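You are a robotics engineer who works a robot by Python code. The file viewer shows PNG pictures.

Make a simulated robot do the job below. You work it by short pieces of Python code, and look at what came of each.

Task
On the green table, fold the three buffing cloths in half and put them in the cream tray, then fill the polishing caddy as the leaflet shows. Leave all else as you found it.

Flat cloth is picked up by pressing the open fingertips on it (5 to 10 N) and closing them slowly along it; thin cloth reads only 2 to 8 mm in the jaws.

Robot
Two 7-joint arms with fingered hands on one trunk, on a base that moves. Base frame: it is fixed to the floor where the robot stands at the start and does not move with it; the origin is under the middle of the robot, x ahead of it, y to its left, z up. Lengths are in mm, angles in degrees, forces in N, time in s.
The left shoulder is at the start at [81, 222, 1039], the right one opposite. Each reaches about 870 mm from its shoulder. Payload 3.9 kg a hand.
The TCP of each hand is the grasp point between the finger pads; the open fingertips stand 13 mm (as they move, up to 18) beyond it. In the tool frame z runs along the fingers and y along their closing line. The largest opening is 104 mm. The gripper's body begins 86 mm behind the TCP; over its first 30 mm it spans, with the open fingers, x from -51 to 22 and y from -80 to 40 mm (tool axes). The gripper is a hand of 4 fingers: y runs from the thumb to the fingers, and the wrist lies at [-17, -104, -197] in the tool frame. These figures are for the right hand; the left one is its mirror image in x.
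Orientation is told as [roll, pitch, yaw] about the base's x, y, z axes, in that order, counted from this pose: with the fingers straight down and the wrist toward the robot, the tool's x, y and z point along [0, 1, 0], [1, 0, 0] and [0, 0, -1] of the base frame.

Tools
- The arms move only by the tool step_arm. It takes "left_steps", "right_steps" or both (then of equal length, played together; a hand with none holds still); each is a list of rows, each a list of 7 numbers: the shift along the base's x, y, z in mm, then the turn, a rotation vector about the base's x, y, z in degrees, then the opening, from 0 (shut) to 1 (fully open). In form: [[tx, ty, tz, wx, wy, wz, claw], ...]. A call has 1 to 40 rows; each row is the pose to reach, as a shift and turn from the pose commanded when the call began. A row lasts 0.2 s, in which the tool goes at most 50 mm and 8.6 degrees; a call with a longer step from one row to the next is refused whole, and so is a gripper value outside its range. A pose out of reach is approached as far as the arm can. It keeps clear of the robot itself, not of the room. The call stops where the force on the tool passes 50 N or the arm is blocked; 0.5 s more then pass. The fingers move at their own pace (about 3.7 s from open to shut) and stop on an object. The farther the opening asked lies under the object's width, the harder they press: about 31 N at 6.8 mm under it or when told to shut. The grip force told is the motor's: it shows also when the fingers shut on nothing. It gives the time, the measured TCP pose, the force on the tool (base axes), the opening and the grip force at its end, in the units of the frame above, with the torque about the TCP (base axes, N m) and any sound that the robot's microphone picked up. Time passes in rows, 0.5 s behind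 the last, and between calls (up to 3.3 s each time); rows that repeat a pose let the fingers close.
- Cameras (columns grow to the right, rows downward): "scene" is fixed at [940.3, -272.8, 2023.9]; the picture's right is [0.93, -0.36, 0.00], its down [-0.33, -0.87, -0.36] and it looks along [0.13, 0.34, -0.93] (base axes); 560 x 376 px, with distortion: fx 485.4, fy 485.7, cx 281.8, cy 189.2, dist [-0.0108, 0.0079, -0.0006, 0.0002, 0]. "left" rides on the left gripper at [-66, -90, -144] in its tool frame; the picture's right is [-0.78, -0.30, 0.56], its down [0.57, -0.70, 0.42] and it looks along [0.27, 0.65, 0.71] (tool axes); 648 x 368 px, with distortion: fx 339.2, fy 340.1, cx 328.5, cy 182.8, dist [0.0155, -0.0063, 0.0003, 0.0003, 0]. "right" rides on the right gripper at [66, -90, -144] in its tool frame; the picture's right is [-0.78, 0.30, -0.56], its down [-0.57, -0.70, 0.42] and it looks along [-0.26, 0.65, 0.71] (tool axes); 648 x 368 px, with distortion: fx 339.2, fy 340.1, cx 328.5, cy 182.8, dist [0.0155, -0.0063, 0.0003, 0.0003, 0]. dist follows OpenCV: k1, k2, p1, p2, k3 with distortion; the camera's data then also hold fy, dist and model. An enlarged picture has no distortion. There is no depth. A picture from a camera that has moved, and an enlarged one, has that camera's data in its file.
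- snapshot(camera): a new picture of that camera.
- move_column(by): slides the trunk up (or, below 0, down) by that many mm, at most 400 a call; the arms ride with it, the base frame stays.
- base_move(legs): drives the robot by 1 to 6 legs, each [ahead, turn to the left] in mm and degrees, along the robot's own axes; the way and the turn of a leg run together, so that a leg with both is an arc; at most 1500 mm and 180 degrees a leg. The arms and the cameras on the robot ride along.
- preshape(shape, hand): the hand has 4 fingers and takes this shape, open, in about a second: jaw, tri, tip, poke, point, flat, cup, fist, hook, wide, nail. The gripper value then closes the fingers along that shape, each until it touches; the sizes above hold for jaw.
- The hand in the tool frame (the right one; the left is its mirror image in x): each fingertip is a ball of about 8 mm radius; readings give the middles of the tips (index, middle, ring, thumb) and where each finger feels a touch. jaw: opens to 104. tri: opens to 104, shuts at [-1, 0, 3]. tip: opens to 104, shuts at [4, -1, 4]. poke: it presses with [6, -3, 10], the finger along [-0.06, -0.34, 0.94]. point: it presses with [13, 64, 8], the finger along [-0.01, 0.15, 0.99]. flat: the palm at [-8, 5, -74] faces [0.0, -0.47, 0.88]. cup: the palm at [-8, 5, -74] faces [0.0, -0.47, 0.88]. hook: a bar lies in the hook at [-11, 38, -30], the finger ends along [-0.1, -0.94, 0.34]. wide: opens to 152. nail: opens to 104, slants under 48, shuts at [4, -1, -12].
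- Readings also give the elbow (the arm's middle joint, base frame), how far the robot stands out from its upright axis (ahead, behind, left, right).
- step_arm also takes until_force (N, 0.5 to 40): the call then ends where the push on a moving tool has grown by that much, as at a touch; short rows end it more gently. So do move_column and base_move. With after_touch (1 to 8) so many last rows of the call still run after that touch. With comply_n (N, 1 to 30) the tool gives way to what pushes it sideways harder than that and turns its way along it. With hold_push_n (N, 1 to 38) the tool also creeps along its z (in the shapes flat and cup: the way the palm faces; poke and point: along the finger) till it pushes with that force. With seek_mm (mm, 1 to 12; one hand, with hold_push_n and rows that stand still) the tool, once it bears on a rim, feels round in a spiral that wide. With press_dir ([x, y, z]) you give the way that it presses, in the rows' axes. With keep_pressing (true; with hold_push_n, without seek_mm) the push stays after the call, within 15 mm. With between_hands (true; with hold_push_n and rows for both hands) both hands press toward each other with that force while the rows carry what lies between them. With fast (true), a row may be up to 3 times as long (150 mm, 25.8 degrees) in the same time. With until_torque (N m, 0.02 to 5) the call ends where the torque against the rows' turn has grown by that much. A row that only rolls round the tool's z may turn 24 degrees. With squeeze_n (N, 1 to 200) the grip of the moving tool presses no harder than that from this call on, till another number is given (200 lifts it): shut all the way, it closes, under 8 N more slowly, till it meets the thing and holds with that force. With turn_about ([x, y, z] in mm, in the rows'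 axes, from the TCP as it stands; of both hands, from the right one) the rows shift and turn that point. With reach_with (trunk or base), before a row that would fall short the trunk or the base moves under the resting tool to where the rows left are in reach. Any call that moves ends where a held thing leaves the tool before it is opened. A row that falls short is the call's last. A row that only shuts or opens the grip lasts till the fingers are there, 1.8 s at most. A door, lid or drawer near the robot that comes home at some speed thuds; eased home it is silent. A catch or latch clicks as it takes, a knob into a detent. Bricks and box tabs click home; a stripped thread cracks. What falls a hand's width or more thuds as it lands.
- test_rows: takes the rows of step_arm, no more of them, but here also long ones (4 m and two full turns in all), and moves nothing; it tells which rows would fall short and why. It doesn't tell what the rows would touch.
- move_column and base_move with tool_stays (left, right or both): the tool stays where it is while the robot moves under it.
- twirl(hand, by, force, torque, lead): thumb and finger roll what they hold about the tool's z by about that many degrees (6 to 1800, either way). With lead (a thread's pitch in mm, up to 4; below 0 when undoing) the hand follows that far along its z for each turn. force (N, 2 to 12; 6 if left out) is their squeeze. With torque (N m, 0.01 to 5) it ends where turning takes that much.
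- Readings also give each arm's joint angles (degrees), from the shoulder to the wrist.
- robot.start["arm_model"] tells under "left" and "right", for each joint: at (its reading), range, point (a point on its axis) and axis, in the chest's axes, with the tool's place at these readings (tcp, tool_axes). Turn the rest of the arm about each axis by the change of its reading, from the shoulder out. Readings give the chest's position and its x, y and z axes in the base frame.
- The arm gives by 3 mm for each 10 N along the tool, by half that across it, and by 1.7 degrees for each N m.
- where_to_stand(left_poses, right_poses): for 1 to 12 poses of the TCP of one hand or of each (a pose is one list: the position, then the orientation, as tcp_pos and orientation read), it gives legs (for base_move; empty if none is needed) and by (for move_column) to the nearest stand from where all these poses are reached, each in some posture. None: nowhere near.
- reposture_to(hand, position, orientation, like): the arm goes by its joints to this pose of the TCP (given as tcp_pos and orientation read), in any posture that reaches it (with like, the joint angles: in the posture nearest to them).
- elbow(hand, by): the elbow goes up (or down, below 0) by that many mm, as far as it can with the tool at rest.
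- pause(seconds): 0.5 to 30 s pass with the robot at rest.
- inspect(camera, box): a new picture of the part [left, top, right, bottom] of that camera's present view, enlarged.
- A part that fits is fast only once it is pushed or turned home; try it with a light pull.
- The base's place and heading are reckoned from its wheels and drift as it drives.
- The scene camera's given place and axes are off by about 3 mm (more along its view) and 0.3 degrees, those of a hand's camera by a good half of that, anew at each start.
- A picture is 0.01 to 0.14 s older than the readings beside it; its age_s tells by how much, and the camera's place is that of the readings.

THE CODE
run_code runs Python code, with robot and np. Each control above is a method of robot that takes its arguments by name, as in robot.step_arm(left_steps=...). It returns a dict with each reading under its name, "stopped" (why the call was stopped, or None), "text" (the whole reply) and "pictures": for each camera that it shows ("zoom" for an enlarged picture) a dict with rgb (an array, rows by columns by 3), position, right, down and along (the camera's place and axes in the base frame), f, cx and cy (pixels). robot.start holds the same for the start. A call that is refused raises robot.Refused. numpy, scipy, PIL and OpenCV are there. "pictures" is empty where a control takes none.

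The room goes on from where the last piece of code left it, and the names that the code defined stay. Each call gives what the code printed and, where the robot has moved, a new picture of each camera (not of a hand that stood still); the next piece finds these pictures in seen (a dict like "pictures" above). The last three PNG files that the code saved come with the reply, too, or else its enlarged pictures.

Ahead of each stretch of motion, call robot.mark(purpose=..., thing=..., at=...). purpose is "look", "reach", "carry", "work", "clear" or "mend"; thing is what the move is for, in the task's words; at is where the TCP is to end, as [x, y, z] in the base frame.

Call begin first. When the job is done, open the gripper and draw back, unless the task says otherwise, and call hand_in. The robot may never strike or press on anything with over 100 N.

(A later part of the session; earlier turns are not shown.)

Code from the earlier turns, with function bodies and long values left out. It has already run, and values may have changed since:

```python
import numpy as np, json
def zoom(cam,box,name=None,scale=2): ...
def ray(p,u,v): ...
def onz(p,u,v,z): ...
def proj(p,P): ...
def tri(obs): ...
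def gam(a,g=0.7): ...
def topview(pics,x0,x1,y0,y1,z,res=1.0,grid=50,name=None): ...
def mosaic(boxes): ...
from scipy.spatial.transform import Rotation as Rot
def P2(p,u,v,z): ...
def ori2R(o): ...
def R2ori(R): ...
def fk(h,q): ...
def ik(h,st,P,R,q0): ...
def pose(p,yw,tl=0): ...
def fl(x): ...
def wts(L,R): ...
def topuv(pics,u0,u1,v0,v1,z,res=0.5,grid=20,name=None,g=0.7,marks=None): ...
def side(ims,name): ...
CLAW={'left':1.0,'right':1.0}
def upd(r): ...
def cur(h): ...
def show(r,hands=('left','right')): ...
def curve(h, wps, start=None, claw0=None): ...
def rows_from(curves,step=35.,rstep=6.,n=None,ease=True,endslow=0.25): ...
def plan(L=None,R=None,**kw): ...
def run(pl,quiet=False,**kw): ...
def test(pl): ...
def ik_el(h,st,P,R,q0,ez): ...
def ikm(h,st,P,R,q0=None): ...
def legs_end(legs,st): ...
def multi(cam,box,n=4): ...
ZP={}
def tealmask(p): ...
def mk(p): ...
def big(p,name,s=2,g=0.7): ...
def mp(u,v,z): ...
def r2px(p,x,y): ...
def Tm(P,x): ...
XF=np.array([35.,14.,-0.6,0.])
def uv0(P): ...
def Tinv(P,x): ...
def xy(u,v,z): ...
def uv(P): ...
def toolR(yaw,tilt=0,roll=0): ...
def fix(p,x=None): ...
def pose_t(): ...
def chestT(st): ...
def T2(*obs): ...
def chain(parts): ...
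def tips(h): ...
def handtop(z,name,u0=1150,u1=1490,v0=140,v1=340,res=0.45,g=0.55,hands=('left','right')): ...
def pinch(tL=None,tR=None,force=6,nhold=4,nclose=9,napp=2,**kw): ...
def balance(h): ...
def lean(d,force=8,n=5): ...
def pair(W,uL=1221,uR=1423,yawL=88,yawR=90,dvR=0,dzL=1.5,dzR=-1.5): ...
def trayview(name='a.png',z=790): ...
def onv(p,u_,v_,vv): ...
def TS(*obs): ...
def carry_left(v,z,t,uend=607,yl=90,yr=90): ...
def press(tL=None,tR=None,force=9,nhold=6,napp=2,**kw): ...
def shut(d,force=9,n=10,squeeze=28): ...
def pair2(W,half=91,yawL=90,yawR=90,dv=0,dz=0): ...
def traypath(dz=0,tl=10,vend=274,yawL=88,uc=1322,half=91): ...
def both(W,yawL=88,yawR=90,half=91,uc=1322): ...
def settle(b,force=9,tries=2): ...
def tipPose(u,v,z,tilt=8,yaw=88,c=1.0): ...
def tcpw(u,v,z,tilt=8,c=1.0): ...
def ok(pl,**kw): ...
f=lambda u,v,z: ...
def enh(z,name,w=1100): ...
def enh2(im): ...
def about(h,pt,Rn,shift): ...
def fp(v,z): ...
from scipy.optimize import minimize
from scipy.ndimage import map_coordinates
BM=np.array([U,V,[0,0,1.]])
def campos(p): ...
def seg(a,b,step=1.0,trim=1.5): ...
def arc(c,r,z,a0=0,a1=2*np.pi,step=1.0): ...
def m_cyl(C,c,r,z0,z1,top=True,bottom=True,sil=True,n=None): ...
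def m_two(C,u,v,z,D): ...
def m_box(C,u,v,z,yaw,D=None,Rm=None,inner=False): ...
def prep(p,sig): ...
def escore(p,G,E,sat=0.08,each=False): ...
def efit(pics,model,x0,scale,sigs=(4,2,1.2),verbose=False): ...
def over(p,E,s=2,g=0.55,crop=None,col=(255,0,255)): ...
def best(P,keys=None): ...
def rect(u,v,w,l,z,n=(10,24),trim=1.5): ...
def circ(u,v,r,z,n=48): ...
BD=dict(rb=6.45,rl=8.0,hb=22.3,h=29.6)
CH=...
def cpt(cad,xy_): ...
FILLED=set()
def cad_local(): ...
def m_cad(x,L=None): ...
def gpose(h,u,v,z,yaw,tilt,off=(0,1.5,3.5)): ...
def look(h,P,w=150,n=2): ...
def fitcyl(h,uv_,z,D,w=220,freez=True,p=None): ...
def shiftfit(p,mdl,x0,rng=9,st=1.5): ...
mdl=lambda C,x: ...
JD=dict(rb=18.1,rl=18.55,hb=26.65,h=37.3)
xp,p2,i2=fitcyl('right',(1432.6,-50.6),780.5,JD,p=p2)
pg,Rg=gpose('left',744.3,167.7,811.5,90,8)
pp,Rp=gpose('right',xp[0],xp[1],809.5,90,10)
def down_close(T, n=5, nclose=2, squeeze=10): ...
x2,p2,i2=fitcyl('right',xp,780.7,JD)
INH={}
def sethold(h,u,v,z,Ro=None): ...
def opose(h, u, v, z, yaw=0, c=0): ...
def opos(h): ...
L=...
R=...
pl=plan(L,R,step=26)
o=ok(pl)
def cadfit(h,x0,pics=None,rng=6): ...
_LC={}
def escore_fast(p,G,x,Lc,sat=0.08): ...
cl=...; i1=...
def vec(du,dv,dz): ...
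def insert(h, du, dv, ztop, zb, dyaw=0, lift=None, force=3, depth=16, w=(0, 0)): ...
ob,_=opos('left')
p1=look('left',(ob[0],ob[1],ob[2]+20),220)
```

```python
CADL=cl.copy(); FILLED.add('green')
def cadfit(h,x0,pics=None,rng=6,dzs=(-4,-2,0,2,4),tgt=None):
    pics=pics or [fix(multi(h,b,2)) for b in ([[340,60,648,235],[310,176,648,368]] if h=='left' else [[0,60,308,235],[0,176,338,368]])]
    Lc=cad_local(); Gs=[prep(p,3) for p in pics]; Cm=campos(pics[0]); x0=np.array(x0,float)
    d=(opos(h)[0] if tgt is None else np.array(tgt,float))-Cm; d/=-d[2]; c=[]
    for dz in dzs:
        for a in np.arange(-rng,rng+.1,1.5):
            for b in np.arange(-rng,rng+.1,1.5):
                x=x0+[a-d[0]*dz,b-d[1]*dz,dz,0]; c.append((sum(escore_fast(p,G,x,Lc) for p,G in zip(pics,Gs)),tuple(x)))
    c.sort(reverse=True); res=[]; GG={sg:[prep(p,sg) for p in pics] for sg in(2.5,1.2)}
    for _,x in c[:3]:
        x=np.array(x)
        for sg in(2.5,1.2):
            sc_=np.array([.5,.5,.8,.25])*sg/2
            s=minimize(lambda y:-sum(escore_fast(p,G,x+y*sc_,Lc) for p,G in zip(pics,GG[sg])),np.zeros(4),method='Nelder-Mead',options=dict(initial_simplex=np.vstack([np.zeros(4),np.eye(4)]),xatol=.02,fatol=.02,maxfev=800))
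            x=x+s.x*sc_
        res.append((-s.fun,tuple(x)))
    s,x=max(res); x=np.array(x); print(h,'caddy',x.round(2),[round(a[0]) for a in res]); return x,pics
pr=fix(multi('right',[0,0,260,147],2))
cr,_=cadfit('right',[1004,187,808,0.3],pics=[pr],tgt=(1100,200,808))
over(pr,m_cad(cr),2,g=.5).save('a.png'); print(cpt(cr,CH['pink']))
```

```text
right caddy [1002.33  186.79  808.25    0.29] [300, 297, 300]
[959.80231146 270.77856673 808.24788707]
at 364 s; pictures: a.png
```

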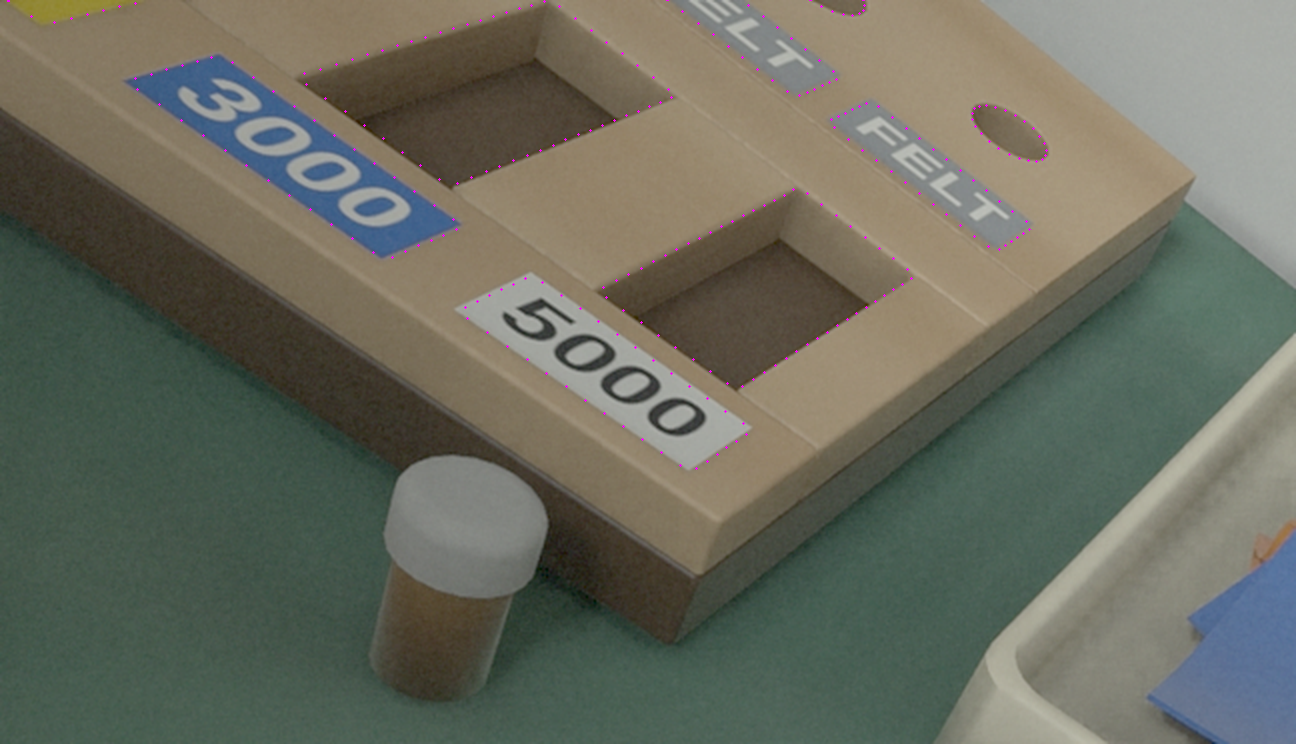

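```python
p,Rc=cur('left')
robot.mark(purpose='clear',thing='green CUT jar',at=fl(xy(903,273,850)))
r=run({'left_steps':[fl([0,0,0,0,0,0,.43]),fl([0,0,4,0,0,0,.43])]},quiet=True)
pq,Rq_=gpose('left',620,303,843,117,13,off=(0,0,3.5))
L=[(xy(901,273,850),toolR(90,10),.45),(xy(850,255,857),toolR(92,13),.46),(xy(740,238,858),toolR(102,13),.46),(xy(650,272,856),toolR(113,13),.46),(pq,Rq_,.46)]
R=[opose('right',1255,70,836),opose('right',1200,105,836),opose('right',1090,180,832),opose('right',985,256,825),opose('right',960,271,814)]
pl=plan(L,R,step=30); o=ok(pl); print(o,len(pl['left_steps']))
if o[0]:
    robot.mark(purpose='carry',thing='pink POLISH jar',at=fl(opose('right',960,271,797)[0]))
    r=run(pl)
    cr,pcs=cadfit('right',cr)
    ob,_=opos('right'); print('jar by pose',ob.round(2),'hole',cpt(cr,CH['pink']).round(2))
    x1,p1,i1=fitcyl('right',ob[:2],ob[2],JD)
    side([over(p,m_cad(cr),1.15,g=.5) for p in pcs],'a.png')
    xq,p2,i2=fitcyl('left',(619,309),783.1,JD)
    side([over(p1,m_cad(cr)+m_two(campos(p1),*x1,ob[2],JD),1.15,g=.5),i2],'b.png')
```

```text
(True, 'every row is in reach') 15
t 369.4 stopped None
left uv [620.4 302.8 845.8] ori [0.1, -13.1, 119.9] F [0.0, -0.7, 0.3] w 47.3 g 0.2 q [67, 75, -107, 93, 18, -47, 120] elb [535.0, -84.0, 1217.0]
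right uv [959.7 268.7 846.2] ori [-0.1, -10.5, 93.0] F [0.1, -0.6, -0.6] w 26.9 g 10.4 q [44, 7, -57, 70, 0, -61, 63] elb [1202.0, -135.0, 1015.0]
   right_touch [[7.2, 16.3, 3.8], [-7.4, 16.0, 2.7], None, [-0.4, -18.3, 3.8]]
   left joints allow a turn about the tool's z of [130.0, -120.0]
   right joints allow a turn about the tool's z of [50.0, -100.0]
right caddy [1004.74  189.2   807.76   -0.36] [126, 126, 128]
jar by pose [959.73 270.63 814.2 ] hole [963.17 273.66 807.76]
right [array([959.85, 270.85]), 139, array([959.72, 270.44, 814.71]), 139]
left [array([621.1 , 311.35]), 232, array([621.01, 311.42, 782.96]), 232]
at 369 s; pictures: scene, right, left, a.png, b.png
```

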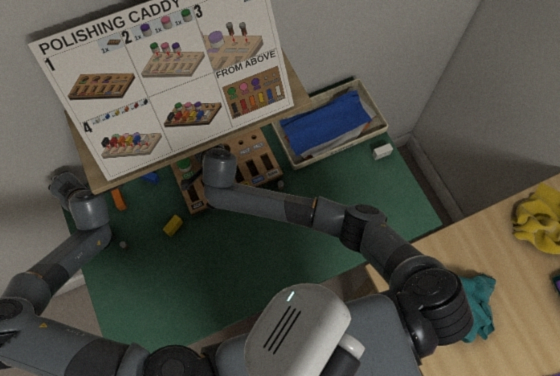

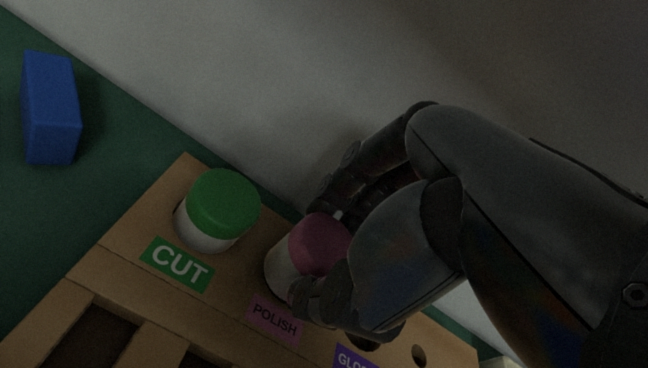

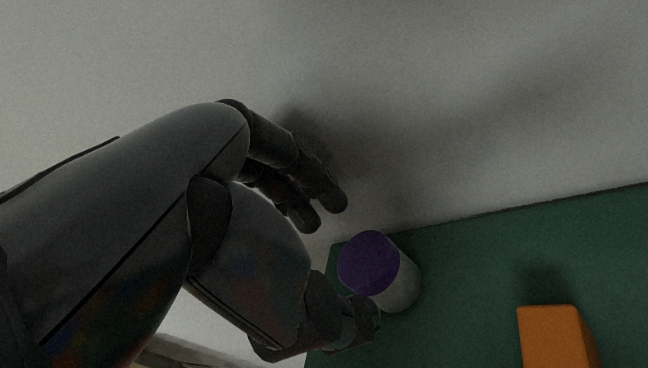

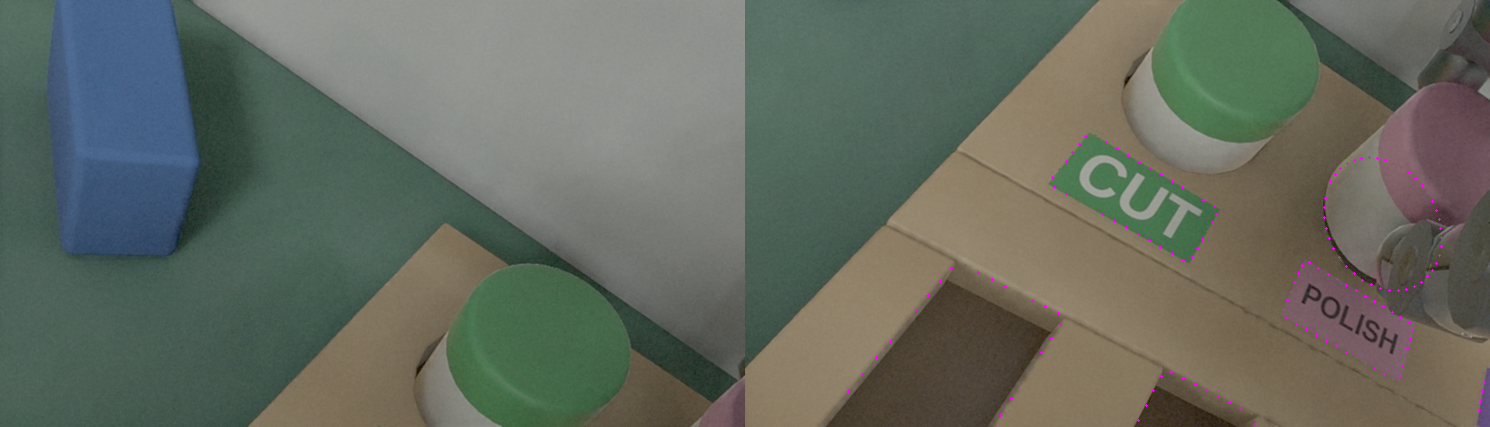

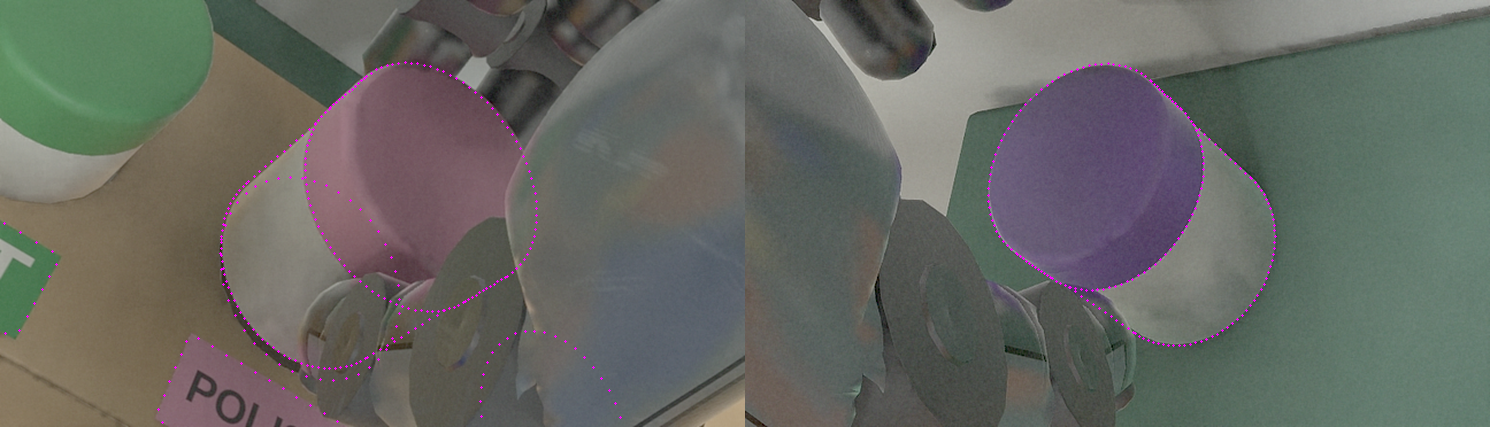

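```python
def cadfit2(h,x0,pics,zs,tgt=None,yaw=None):
    Lc=cad_local(); Cm=campos(pics[0]); x0=np.array(x0,float)
    d=(opos(h)[0] if tgt is None else np.array(tgt,float))-Cm; d/=-d[2]
    GG={sg:[prep(p,sg) for p in pics] for sg in(3,1.3)}; res=[]
    for z in zs:
        xz=x0+np.r_[-d[:2]*(z-x0[2]),z-x0[2],0]
        c=max((sum(escore_fast(p,G,xz+[a,b,0,0],Lc) for p,G in zip(pics,GG[3])),a,b) for a in np.arange(-5,5.1,1.25) for b in np.arange(-5,5.1,1.25))
        x=xz+[c[1],c[2],0,0]
        for sg in(3,1.3):
            A=np.array([[.3,0,0,0],[0,.3,0,0],[-d[0],-d[1],1,0]])*sg/2
            # turn about the target point, so that the turn does not move it
            t=(opos(h)[0] if tgt is None else np.array(tgt,float))[:2]-x[:2]; k=.2*sg/2
            A=np.vstack([A,[np.radians(k)*t[1],-np.radians(k)*t[0],0,k]])
            s=minimize(lambda y:-sum(escore_fast(p,G,x+y@A,Lc) for p,G in zip(pics,GG[sg])),np.zeros(4),method='Nelder-Mead',options=dict(initial_simplex=np.vstack([np.zeros(4),np.eye(4)]),xatol=.01,fatol=.01,maxfev=800))
            x=x+s.x@A
        res.append((-s.fun,tuple(x)))
    res.sort(reverse=True); print(h,'caddy',[(round(s),np.round(x,2).tolist()) for s,x in res[:3]]); return np.array(res[0][1])
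pcs=[fix(multi('right',b,3)) for b in([110,220,330,345],[20,262,207,368],[240,262,427,368],[330,280,485,368])]
cr=cadfit2('right',[1002.3,186.8,808.2,.29],pcs,[806,809,812,815])
print('hole',cpt(cr,CH['pink']).round(2),'jar',x1,ob[2])
side([over(p,m_cad(cr),1.15,g=.5) for p in pcs[:2]],'a.png'); side([over(p,m_cad(cr),1.15,g=.5) for p in pcs[2:]],'b.png')
```

```text
right caddy [(334, [1004.95, 189.38, 807.64, -0.23]), (334, [1004.95, 189.38, 807.64, -0.23]), (334, [1004.95, 189.38, 807.64, -0.23])]
hole [963.18 273.75 807.64] jar [959.85305141 270.84848348] 814.203396467009
at 369 s; pictures: a.png, b.png
```

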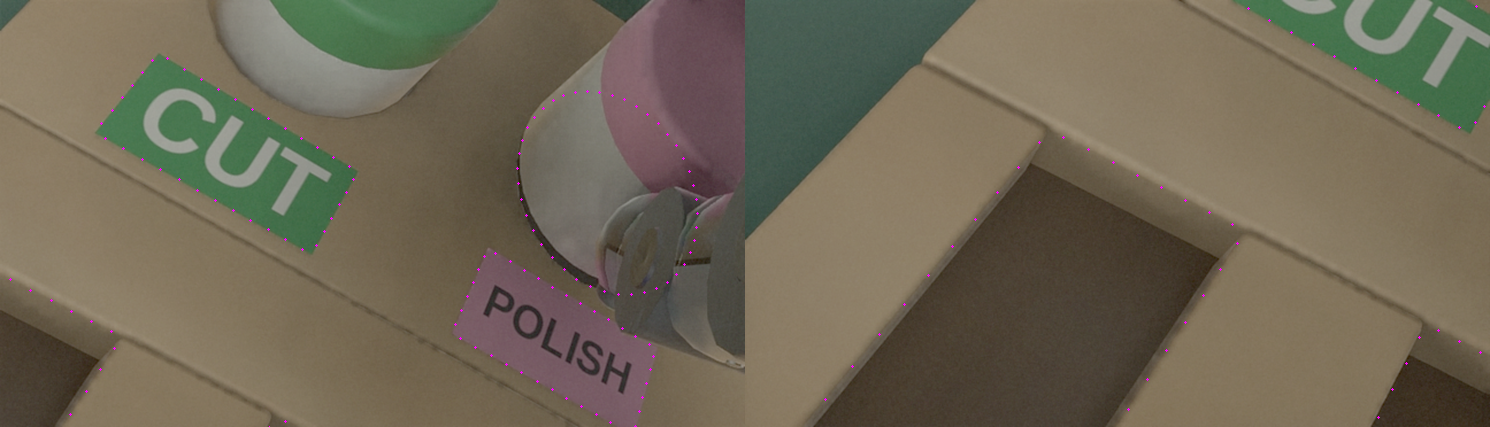

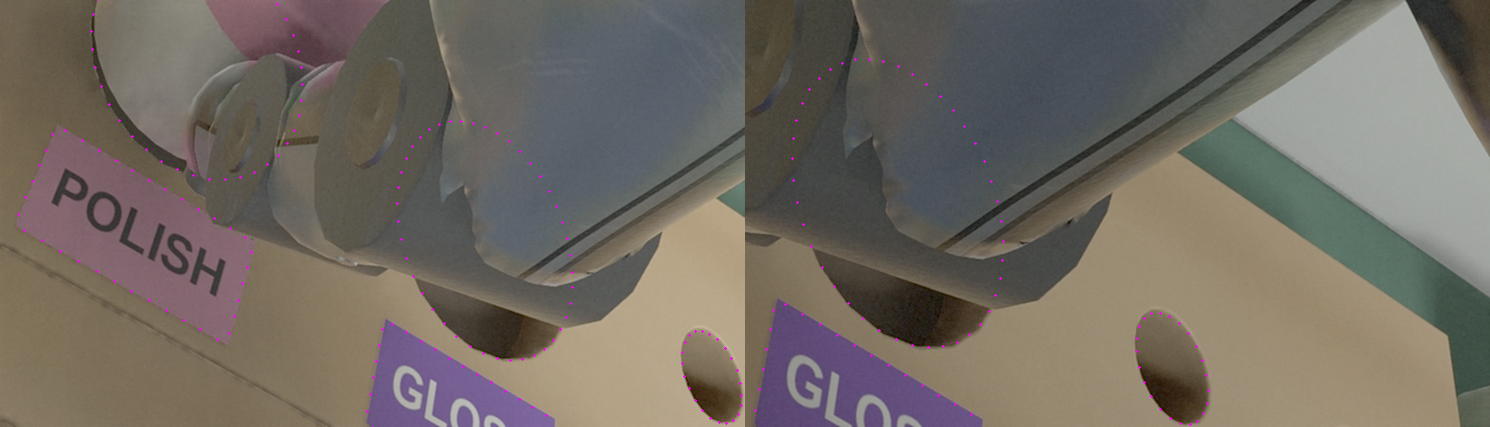

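```python
r,sk=insert('right',3.38,3.1,807.64,814.4)
CADR=cr.copy()
s=fix(robot.snapshot(camera='left')['pictures']['left'])
pz=fix(multi('left',[400,140,648,280],3))
topuv([pz],640,800,320,380,783,0.15,5,'a.png',g=0.5)
ob,_=opos('right'); p1=look('right',(ob[0],ob[1],ob[2]+20),220); over(p1,m_cad(cr),1.5,g=.5).save('b.png')
topuv([ZP[k] for k in ('l1','l2','l3','l4')],520,680,300,400,782,0.16,10,'c.png',g=0.6)
```

```text
t 372.0 stopped stopped in row 11 (right hand): the force on the tool changed by as much as was asked; the commanded pose now lies on the row's line, as far along as the tool got
right uv [963.6 272.5 827.6] ori [-0.1, -10.6, 93.0] F [0.2, -0.3, 0.7] w 27.1 g 9.9 q [44, 6, -57, 67, -1, -58, 64] elb [1199.0, -136.0, 1013.0]
   right_touch [[7.1, 17.7, 4.2], [-8.0, 15.7, 2.9], None, [0.9, -18.5, 3.6]]
   right joints allow a turn about the tool's z of [40.0, -90.0]
   stopped in row 11 (right hand) the force on the tool changed by as much as was asked; the commanded pose now lies on the row's line, as far along as the tool got
bottom now [963.63 274.49 795.61] sunk 12.0
at 372 s; pictures: scene, right, a.png, b.png, c.png
```

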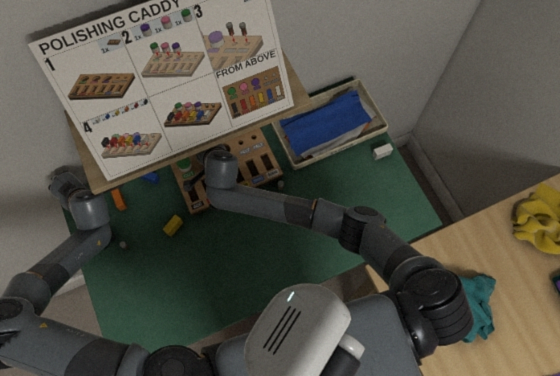

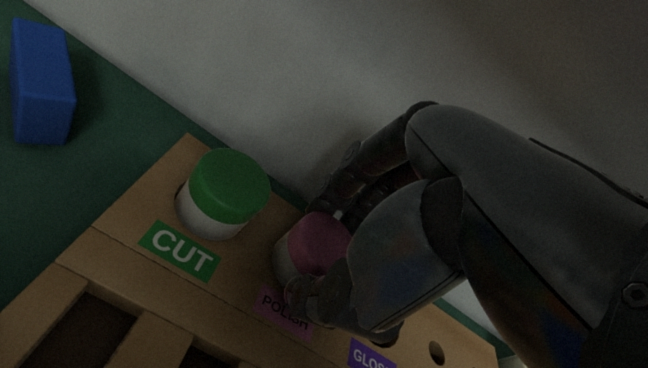

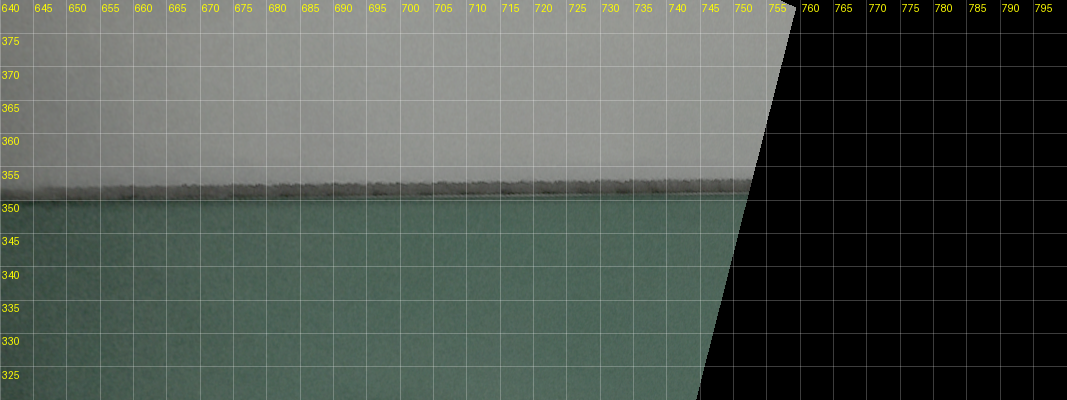

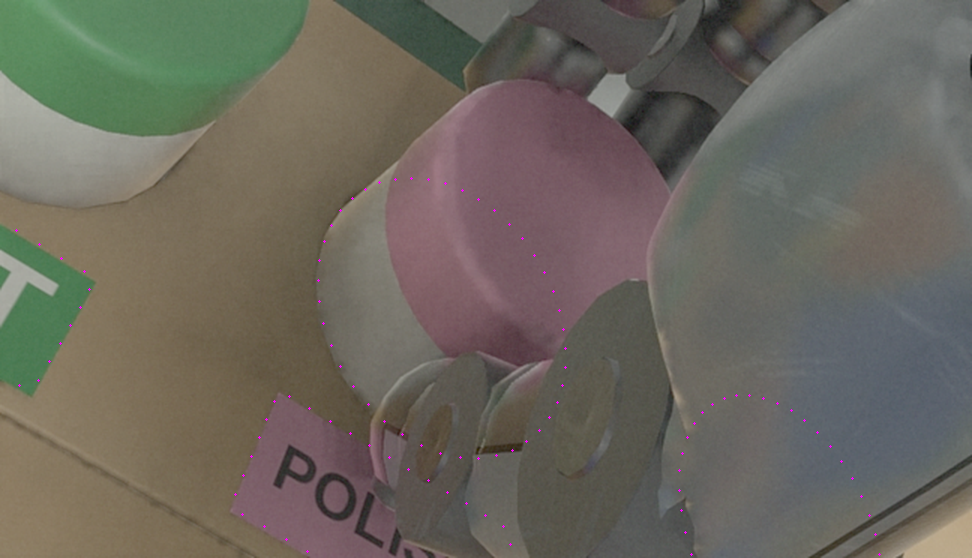

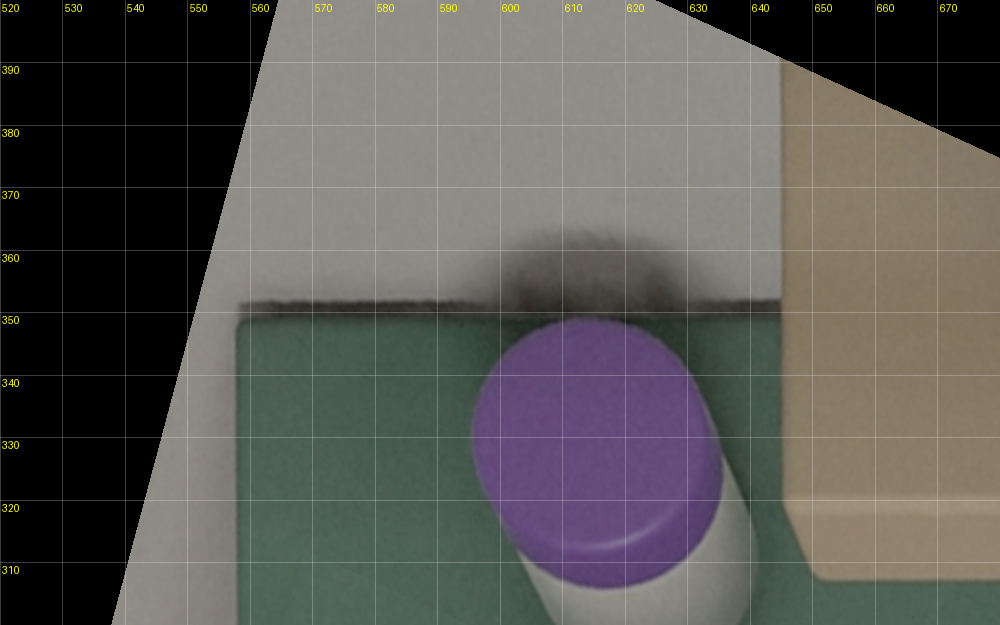

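```python
FILLED.add('pink')
def pad(pl):
    n=max(len(v) for v in pl.values())
    for k in pl: pl[k]=pl[k]+[list(pl[k][-1])]*(n-len(pl[k]))
    return pl
def hold_rows(c,n,z=0): return [fl([0,0,z,0,0,0,c])]*n
pq,Rq_=gpose('left',621.05,311.4,811.2,124,15,off=(0.9,-1.8,3.5))
Lr=plan([(pq+vec(0,-1,20),Rq_,.42),(pq,Rq_,.42)],None,n=6)['left_steps']; Lr+=[list(Lr[-1])]+[Lr[-1][:6]+[0.]]*2
pb,Rb=gpose('right',1119.5,112,806.5,90,6,off=(-0.5,2,3.5))
R=[(xy(963.6,272,846),toolR(90,11),.43),(xy(990,245,858),toolR(90,12),.4),(xy(1085,150,852),toolR(90,8),.32),(pb+[0,0,24],Rb,.28)]
Rr=hold_rows(.43,3)+plan(None,R,step=26)['right_steps']
pl=pad({'left_steps':Lr,'right_steps':Rr}); o=ok(pl); print(o,len(Lr),len(Rr))
if o[0]:
    robot.mark(purpose='reach',thing='purple GLOSS jar',at=fl(pq))
    r=run(pl,squeeze_n=10); print(r['left_fingertips'],r['right_fingertips'])
    xq,p2,i2=fitcyl('left',(621,309),783.1,JD)
    xb,p3,i3=fitcyl('right',(1119.5,112),780.5,BD,w=130)
    side([i2,i3],'a.png')
```

```text
(True, 'every row is in reach') 9 15
t 375.5 stopped None
left uv [622.1 312.5 815.2] ori [0.1, -15.0, 126.7] F [0.1, -0.7, 0.6] w 28.6 g 9.0 q [64, 68, -106, 86, 19, -53, 125] elb [554.0, -65.0, 1189.0]
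right uv [1118.7  109.4  834.4] ori [0.0, -6.2, 92.9] F [0.1, -0.1, -0.3] w 30.2 g 0.2 q [16, 39, -51, 116, 1, -67, 58] elb [1360.0, -279.0, 990.0]
   left_touch [[-4.8, 15.8, 3.3], [9.4, 16.6, 2.8], None, [0.1, -19.2, 4.3]]
   left joints allow a turn about the tool's z of [120.0, -100.0]
   right joints allow a turn about the tool's z of [80.0, -240.0]
[[-9.3, 21.1, 3.9], [11.1, 22.2, 3.8], [30.1, -6.2, -63.1], [0.1, -24.5, 3.1]] [[9.6, 22.3, 4.2], [-11.7, 21.4, 4.3], [-29.7, -6.6, -53.4], [0.1, -22.4, 2.4]]
left [array([621.94, 309.48]), 153, array([621.64, 309.68, 782.74]), 153]
right [array([1120.13,  112.36]), 81, array([1119.06,  110.53,  783.63]), 94]
at 376 s; pictures: scene, right, left, a.png
```

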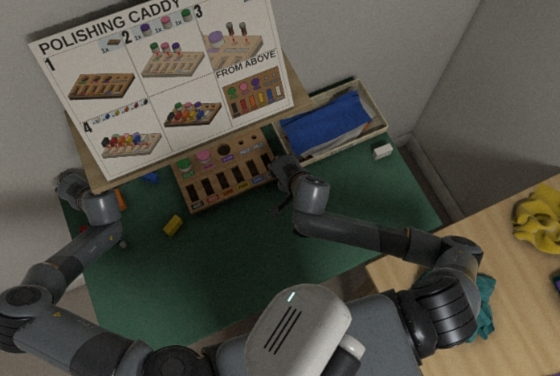

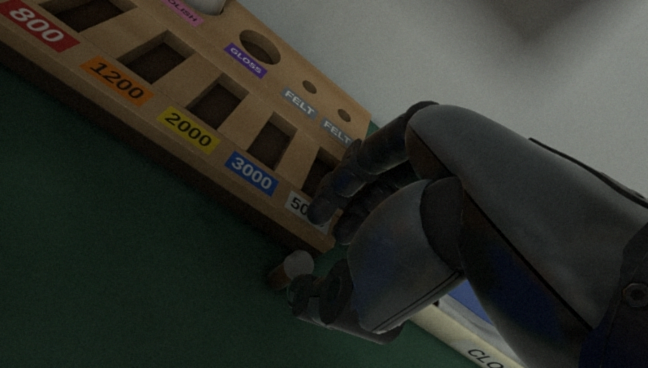

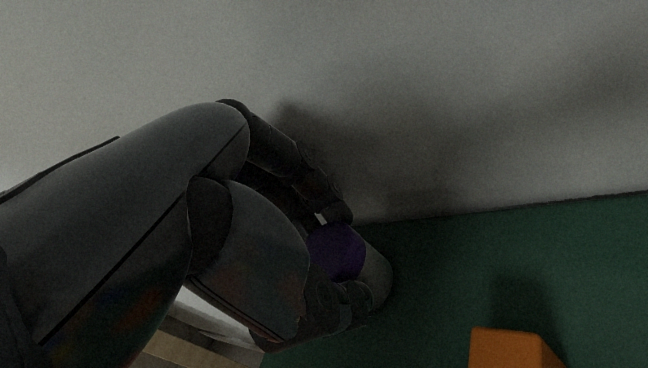

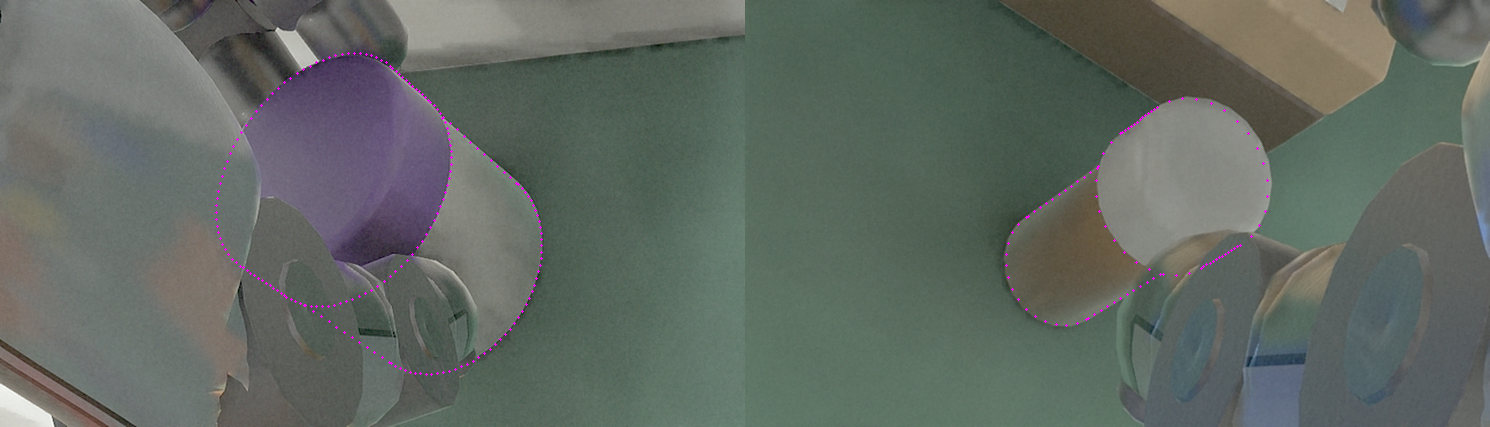

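```python
sethold('left',621.8,309.55,783.0)
# table height and bob size from this view
pcs=[fix(multi('right',b,2)) for b in([0,0,260,147],[130,60,390,207],[150,150,370,275])]
c_=cadfit2('right',[1002.3,186.8,808.2,.29],pcs,[807,810],tgt=(1070,170,808))
def m_front(x,y,dz):
    Rz=Rot.from_euler('z',x[3],degrees=True).as_matrix(); return [np.c_[np.linspace(20,130,60),np.full(60,y),np.full(60,dz)]@Rz.T+x[:3]]
G=prep(pcs[2],1.5); G1=prep(pcs[1],1.5)
sc1=[(round(escore(pcs[2],G,m_front(c_,-50.5,dz))+escore(pcs[1],G1,m_front(c_,-50.5,dz))),dz) for dz in np.arange(3,-33,-1.)]
print(sc1)
for zt in(780,782):
    mdl=lambda C,x:m_two(C,x[0],x[1],zt,dict(rb=x[2],rl=x[3],hb=x[4],h=x[5]))
    x,s=efit([p3],mdl,[1120.1,112.4,6.5,8.1,22.3,30],[.3,.3,.15,.15,.4,.4],sigs=(2,1.2)); print(zt,'bob',x.round(2),round(s))
pb,Rb=gpose('right',1119.8,112,806.5,178,5,off=(-0.5,2,3.5))
L=[opose('left',623,306,803,yaw=0),opose('left',640,290,826,yaw=-6),opose('left',740,235,830,yaw=-24),opose('left',850,210,832,yaw=-34)]
R=[(pb+vec(0,0,27),toolR(112,6),.28),(pb+vec(0,0,28),toolR(134,6),.28),(pb+vec(0,0,27),toolR(156,5),.28),(pb+[0,0,24],Rb,.28)]
pl=plan(L,R,step=28,rstep=7.5); o=ok(pl); print(o,len(pl['left_steps']))
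```

```text
left in hand [  1.83 -10.53  30.52]
right caddy [(956, [1003.6, 188.41, 807.54, 0.16]), (956, [1003.6, 188.42, 807.52, 0.15])]
[(7, np.float64(3.0)), (5, np.float64(2.0)), (12, np.float64(1.0)), (10, np.float64(0.0)), (57, np.float64(-1.0)), (31, np.float64(-2.0)), (6, np.float64(-3.0)), (5, np.float64(-4.0)), (6, np.float64(-5.0)), (6, np.float64(-6.0)), (7, np.float64(-7.0)), (6, np.float64(-8.0)), (6, np.float64(-9.0)), (13, np.float64(-10.0)), (60, np.float64(-11.0)), (109, np.float64(-12.0)), (92, np.float64(-13.0)), (33, np.float64(-14.0)), (10, np.float64(-15.0)), (11, np.float64(-16.0)), (9, np.float64(-17.0)), (9, np.float64(-18.0)), (9, np.float64(-19.0)), (11, np.float64(-20.0)), (14, np.float64(-21.0)), (13, np.float64(-22.0)), (11, np.float64(-23.0)), (12, np.float64(-24.0)), (10, np.float64(-25.0)), (13, np.float64(-26.0)), (35, np.float64(-27.0)), (41, np.float64(-28.0)), (25, np.float64(-29.0)), (39, np.float64(-30.0)), (29, np.float64(-31.0)), (12, np.float64(-32.0))]
780 bob [1120.23  112.59    6.58    7.92   22.53   30.7 ] 93
782 bob [1119.52  111.43    6.5     7.83   22.29   30.39] 93
(True, 'every row is in reach') 16
at 376 s; pictures: scene, 707_zoom.png, 708_zoom.png, 709_zoom.png
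```

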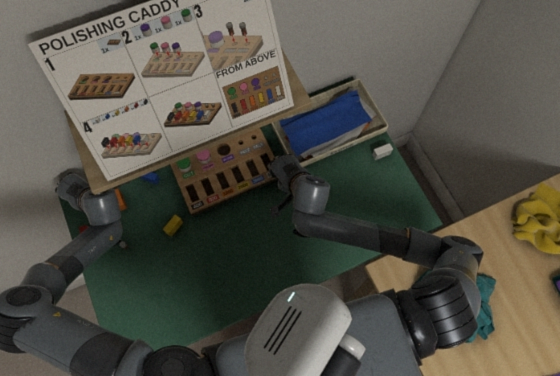

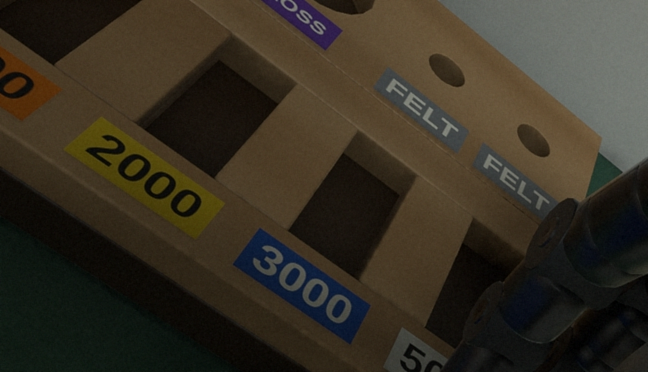

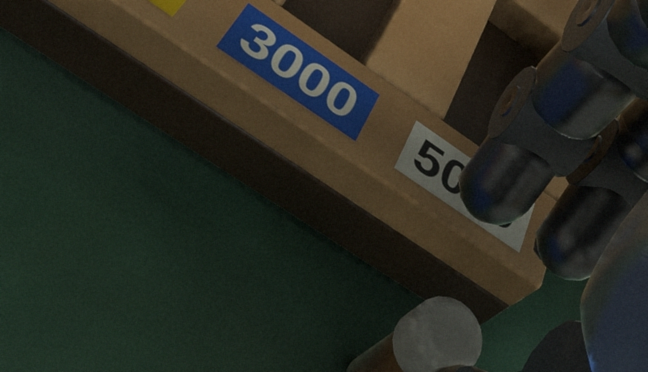

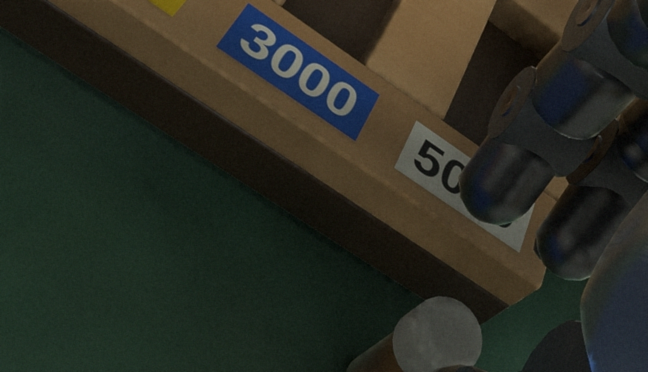

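```python
BD=dict(rb=6.6,rl=7.94,hb=22.57,h=30.76); HC=27.9
robot.mark(purpose='carry',thing='purple GLOSS jar',at=fl(opose('left',1019,270,801,yaw=-34)[0]))
r=run(pl)
xb,p3,i3=fitcyl('right',(1119.8,112),779.6,BD,w=130)
i3.save('a.png')
```

```text
t 379.2 stopped None
left uv [851.3 212.3 863.8] ori [0.1, -15.3, 93.2] F [-0.1, -0.5, -0.5] w 27.4 g 9.9 q [69, 68, -107, 115, 4, -59, 118] elb [562.0, -57.0, 1207.0]
right uv [1122.   111.5  832.8] ori [-0.1, -4.8, -179.2] F [0.3, 0.2, -0.3] w 30.5 g 0.1 q [47, 53, -59, 97, 103, -57, -60] elb [1403.0, -178.0, 1110.0]
   left_touch [[-5.9, 16.7, 2.6], [8.8, 17.1, 3.9], None, [0.6, -19.1, 2.8]]
   left joints allow a turn about the tool's z of [360.0, -100.0]
   right joints allow a turn about the tool's z of [160.0, -140.0]
right [array([1119.94,  113.12]), 94, array([1120.36,  112.84,  780.33]), 95]
at 379 s; pictures: scene, right, left, a.png
```

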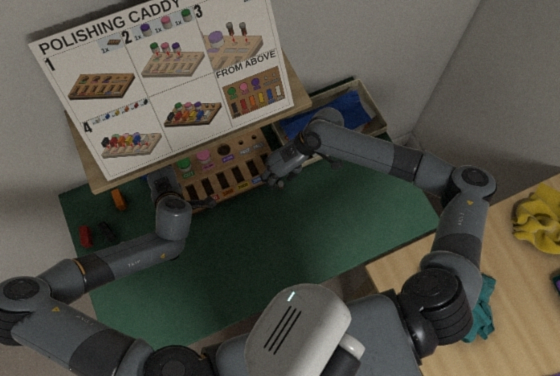

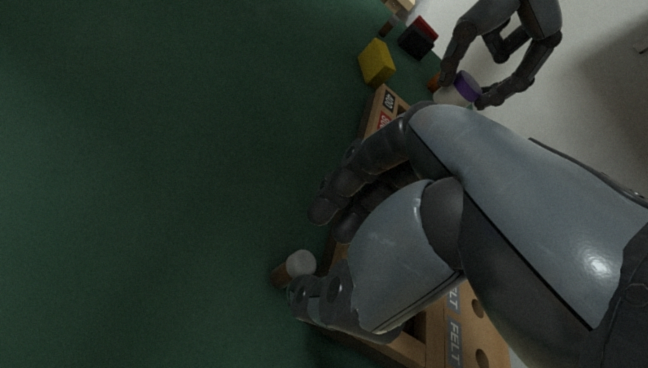

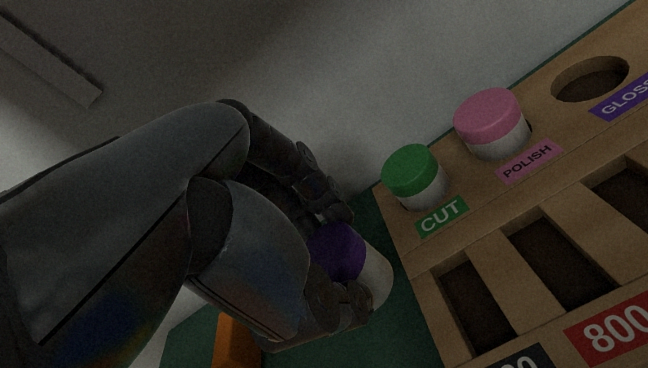

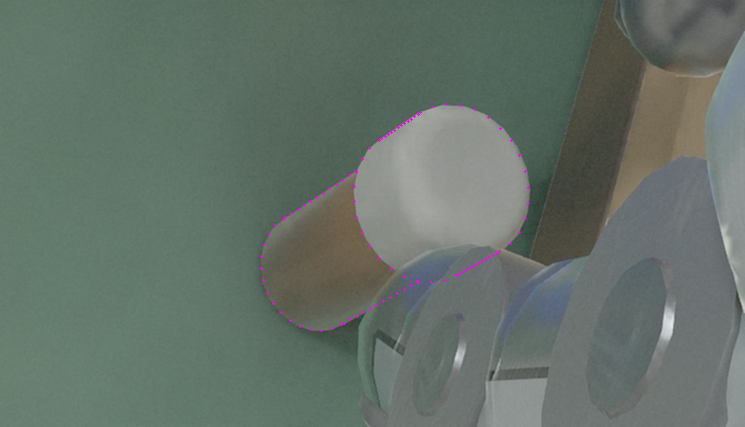

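```python
pb,Rb=gpose('right',1120.2,113.0,806.5,178,5,off=(-1.2,2.6,3.0))
robot.mark(purpose='reach',thing='felt bob',at=fl(pb))
r=down_close({'right':(pb,Rb)},n=5,nclose=2,squeeze=6)
def m_two_t(C,x,D):
    # tilted: x=(u,v,z,rx,ry) ; turn about the head
    Rm=Rot.from_rotvec([x[3],x[4],0],degrees=True).as_matrix(); o=np.array(x[:3]); Cl=Rm.T@(C-o)
    return [e@Rm.T+o for e in m_two(Cl,0,0,0,D)]
def fit_tilt(h,P,D,w=130,p=None):
    p=p or look(h,(P[0],P[1],P[2]+D['h']/2),w,3); C=campos(p); G=prep(p,4); hh=D['h']-4; c=[]
    def X(a,b,rx,ry,dz=0): return np.array([P[0]+a-np.radians(ry)*hh,P[1]+b+np.radians(rx)*hh,P[2]+dz,rx,ry])
    for a in np.arange(-4,4.1,1):
        for b in np.arange(-4,4.1,1):
            for rx in(-5,0,5):
                for ry in(-5,0,5): c.append((escore(p,G,m_two_t(C,X(a,b,rx,ry),D)),a,b,rx,ry))
    y,s=efit([p],lambda C,y:m_two_t(C,X(*y),D),max(c)[1:],[.5,.5,1.5,1.5],sigs=(3,1.5)); x=X(*y)
    print(h,'bottom,tilt',x.round(2),round(s)); return x,p,over(p,m_two_t(C,x,D),1.5,g=.5)
xb,p3,i3=fit_tilt('right',(1120.2,113,780),BD); i3.save('a.png')
```

```text
t 382.6 stopped None
right uv [1123.4  111.9  809.7] ori [-0.1, -4.7, -179.3] F [0.1, -0.1, -0.4] w 8.9 g 6.2 q [46, 51, -59, 94, 102, -56, -62] elb [1397.0, -178.0, 1099.0]
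   left_mean force [-0.13, -0.55, -0.47]
   left_touch [[-5.5, 15.8, 3.0], [9.2, 17.1, 4.2], None, [0.5, -19.1, 2.8]]
   right_mean force [0.19, -0.1, -0.35]
   right_touch [[4.7, 5.6, 4.1], [-6.0, 5.7, 3.8], None, [-0.4, -8.3, 3.0]]
   right joints allow a turn about the tool's z of [170.0, -140.0]
right [[7.9, 10.4, 4.2], [-11.3, 7.5, 3.6], [-30.1, -7.3, -60.6], [0.5, -14.5, 2.8]] [[4.7, 5.6, 4.1], [-6.0, 5.7, 3.8], None, [-0.4, -8.3, 3.0]]
right bottom,tilt [1121.67  111.3   780.     -0.34    4.49] 76
at 383 s; pictures: scene, right, a.png
```

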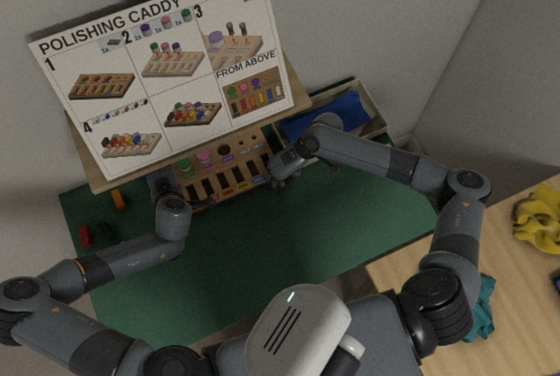

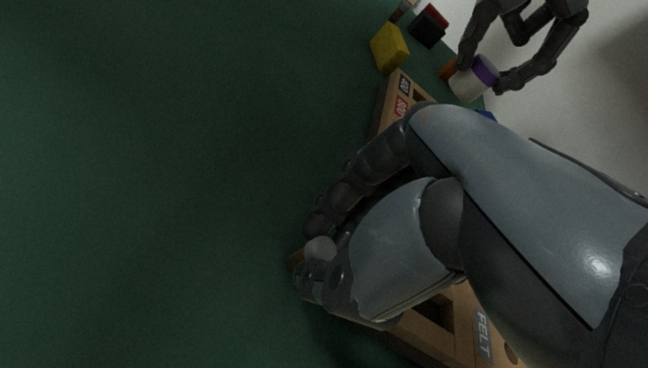

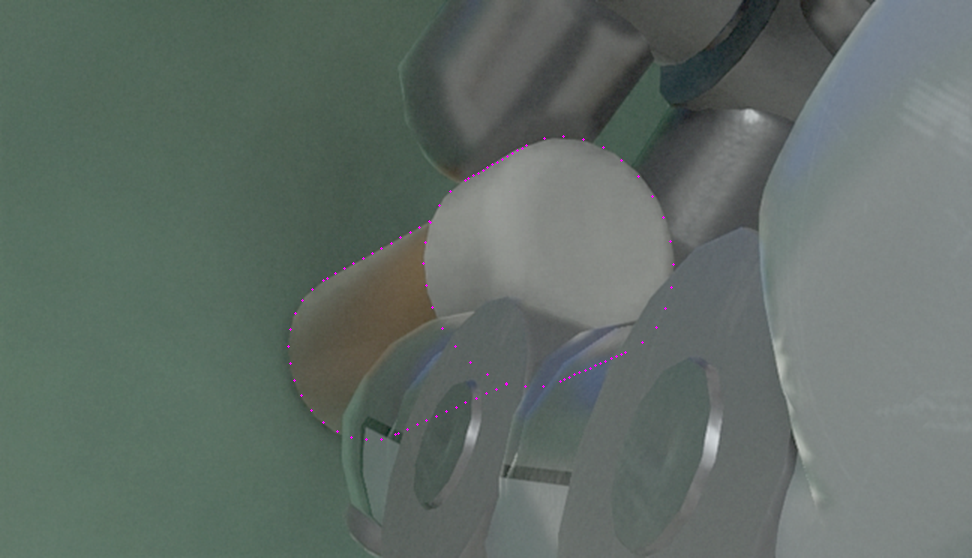

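```python
sethold('right',1121.67,111.3,780.0)   # kept at the hand's present lean; the bob leans 4.5 deg toward the wrist
BT_R=np.array([-0.34,4.49])
R=[opose('right',1122,110,798),opose('right',1140,104,819,yaw=-12),opose('right',1200,100,821,yaw=-52),opose('right',1235,105,821,yaw=-88)]
L=[opose('left',890,212,838,yaw=-34),opose('left',960,220,838,yaw=-34),opose('left',1014,252,830,yaw=-34),opose('left',1019,270,818,yaw=-34)]
pl=plan(L,R,step=24,rstep=7.5); o=ok(pl); print(o,len(pl['left_steps']))
LB_=[[330,150,560,280],[310,238,540,368],[450,120,648,232],[450,256,648,368]]; RB_=[[88,150,318,280],[108,238,338,368],[0,120,198,232],[0,256,198,368]]
def cadlook(h,x0,zs,boxes=None):
    pcs=[fix(multi(h,b,2)) for b in (boxes or (LB_ if h=='left' else RB_))]
    c=cadfit2(h,x0,pcs,zs); side([over(p,m_cad(c),1.1,g=.5) for p in pcs[:2]],'a.png'); return c,pcs
if o[0]:
    robot.mark(purpose='carry',thing='purple GLOSS jar',at=fl(opose('left',1019,270,801,yaw=-34)[0]))
    r=run(pl)
    cl,pcs=cadlook('left',CADL,[810,813])
    ob,_=opos('left'); print('jar by pose',ob.round(2),'hole',cpt(cl,CH['purple']).round(2))
    x1,p1,i1=fitcyl('left',ob[:2],ob[2],JD)
    over(p1,m_cad(cl)+m_two(campos(p1),*x1,ob[2],JD),1.6,g=.5).save('b.png')
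```

```text
right in hand [ 0.75 -0.69 29.74]
(True, 'every row is in reach') 17
t 386.4 stopped None
left uv [1021.7  272.1  850.3] ori [0.0, -15.0, 92.3] F [0.0, -0.5, -0.4] w 27.4 g 10.2 q [74, 35, -103, 88, 19, -62, 113] elb [709.0, 6.0, 1164.0]
right uv [1235.6  103.   850.4] ori [0.4, -4.8, 93.0] F [0.3, -0.3, -0.5] w 8.4 g 5.9 q [15, 63, -45, 121, 17, -54, 59] elb [1440.0, -311.0, 1073.0]
   left_touch [[-5.4, 16.0, 2.7], [8.9, 16.3, 3.9], None, [0.1, -19.8, 3.4]]
   right_touch [[4.7, 6.3, 3.6], [-6.4, 5.3, 4.3], None, [0.0, -7.3, 2.9]]
   left joints allow a turn about the tool's z of [130.0, -90.0]
   right joints allow a turn about the tool's z of [80.0, -230.0]
left caddy [(332, [1002.93, 184.83, 811.95, 0.29]), (332, [1002.93, 184.84, 811.9, 0.3])]
jar by pose [1019.79  269.82  818.1 ] hole [1018.5   269.11  811.95]
left [array([1020.03,  269.46]), 166, array([1020.  ,  269.52,  818.04]), 166]
at 386 s; pictures: scene, right, left, a.png, b.png
```

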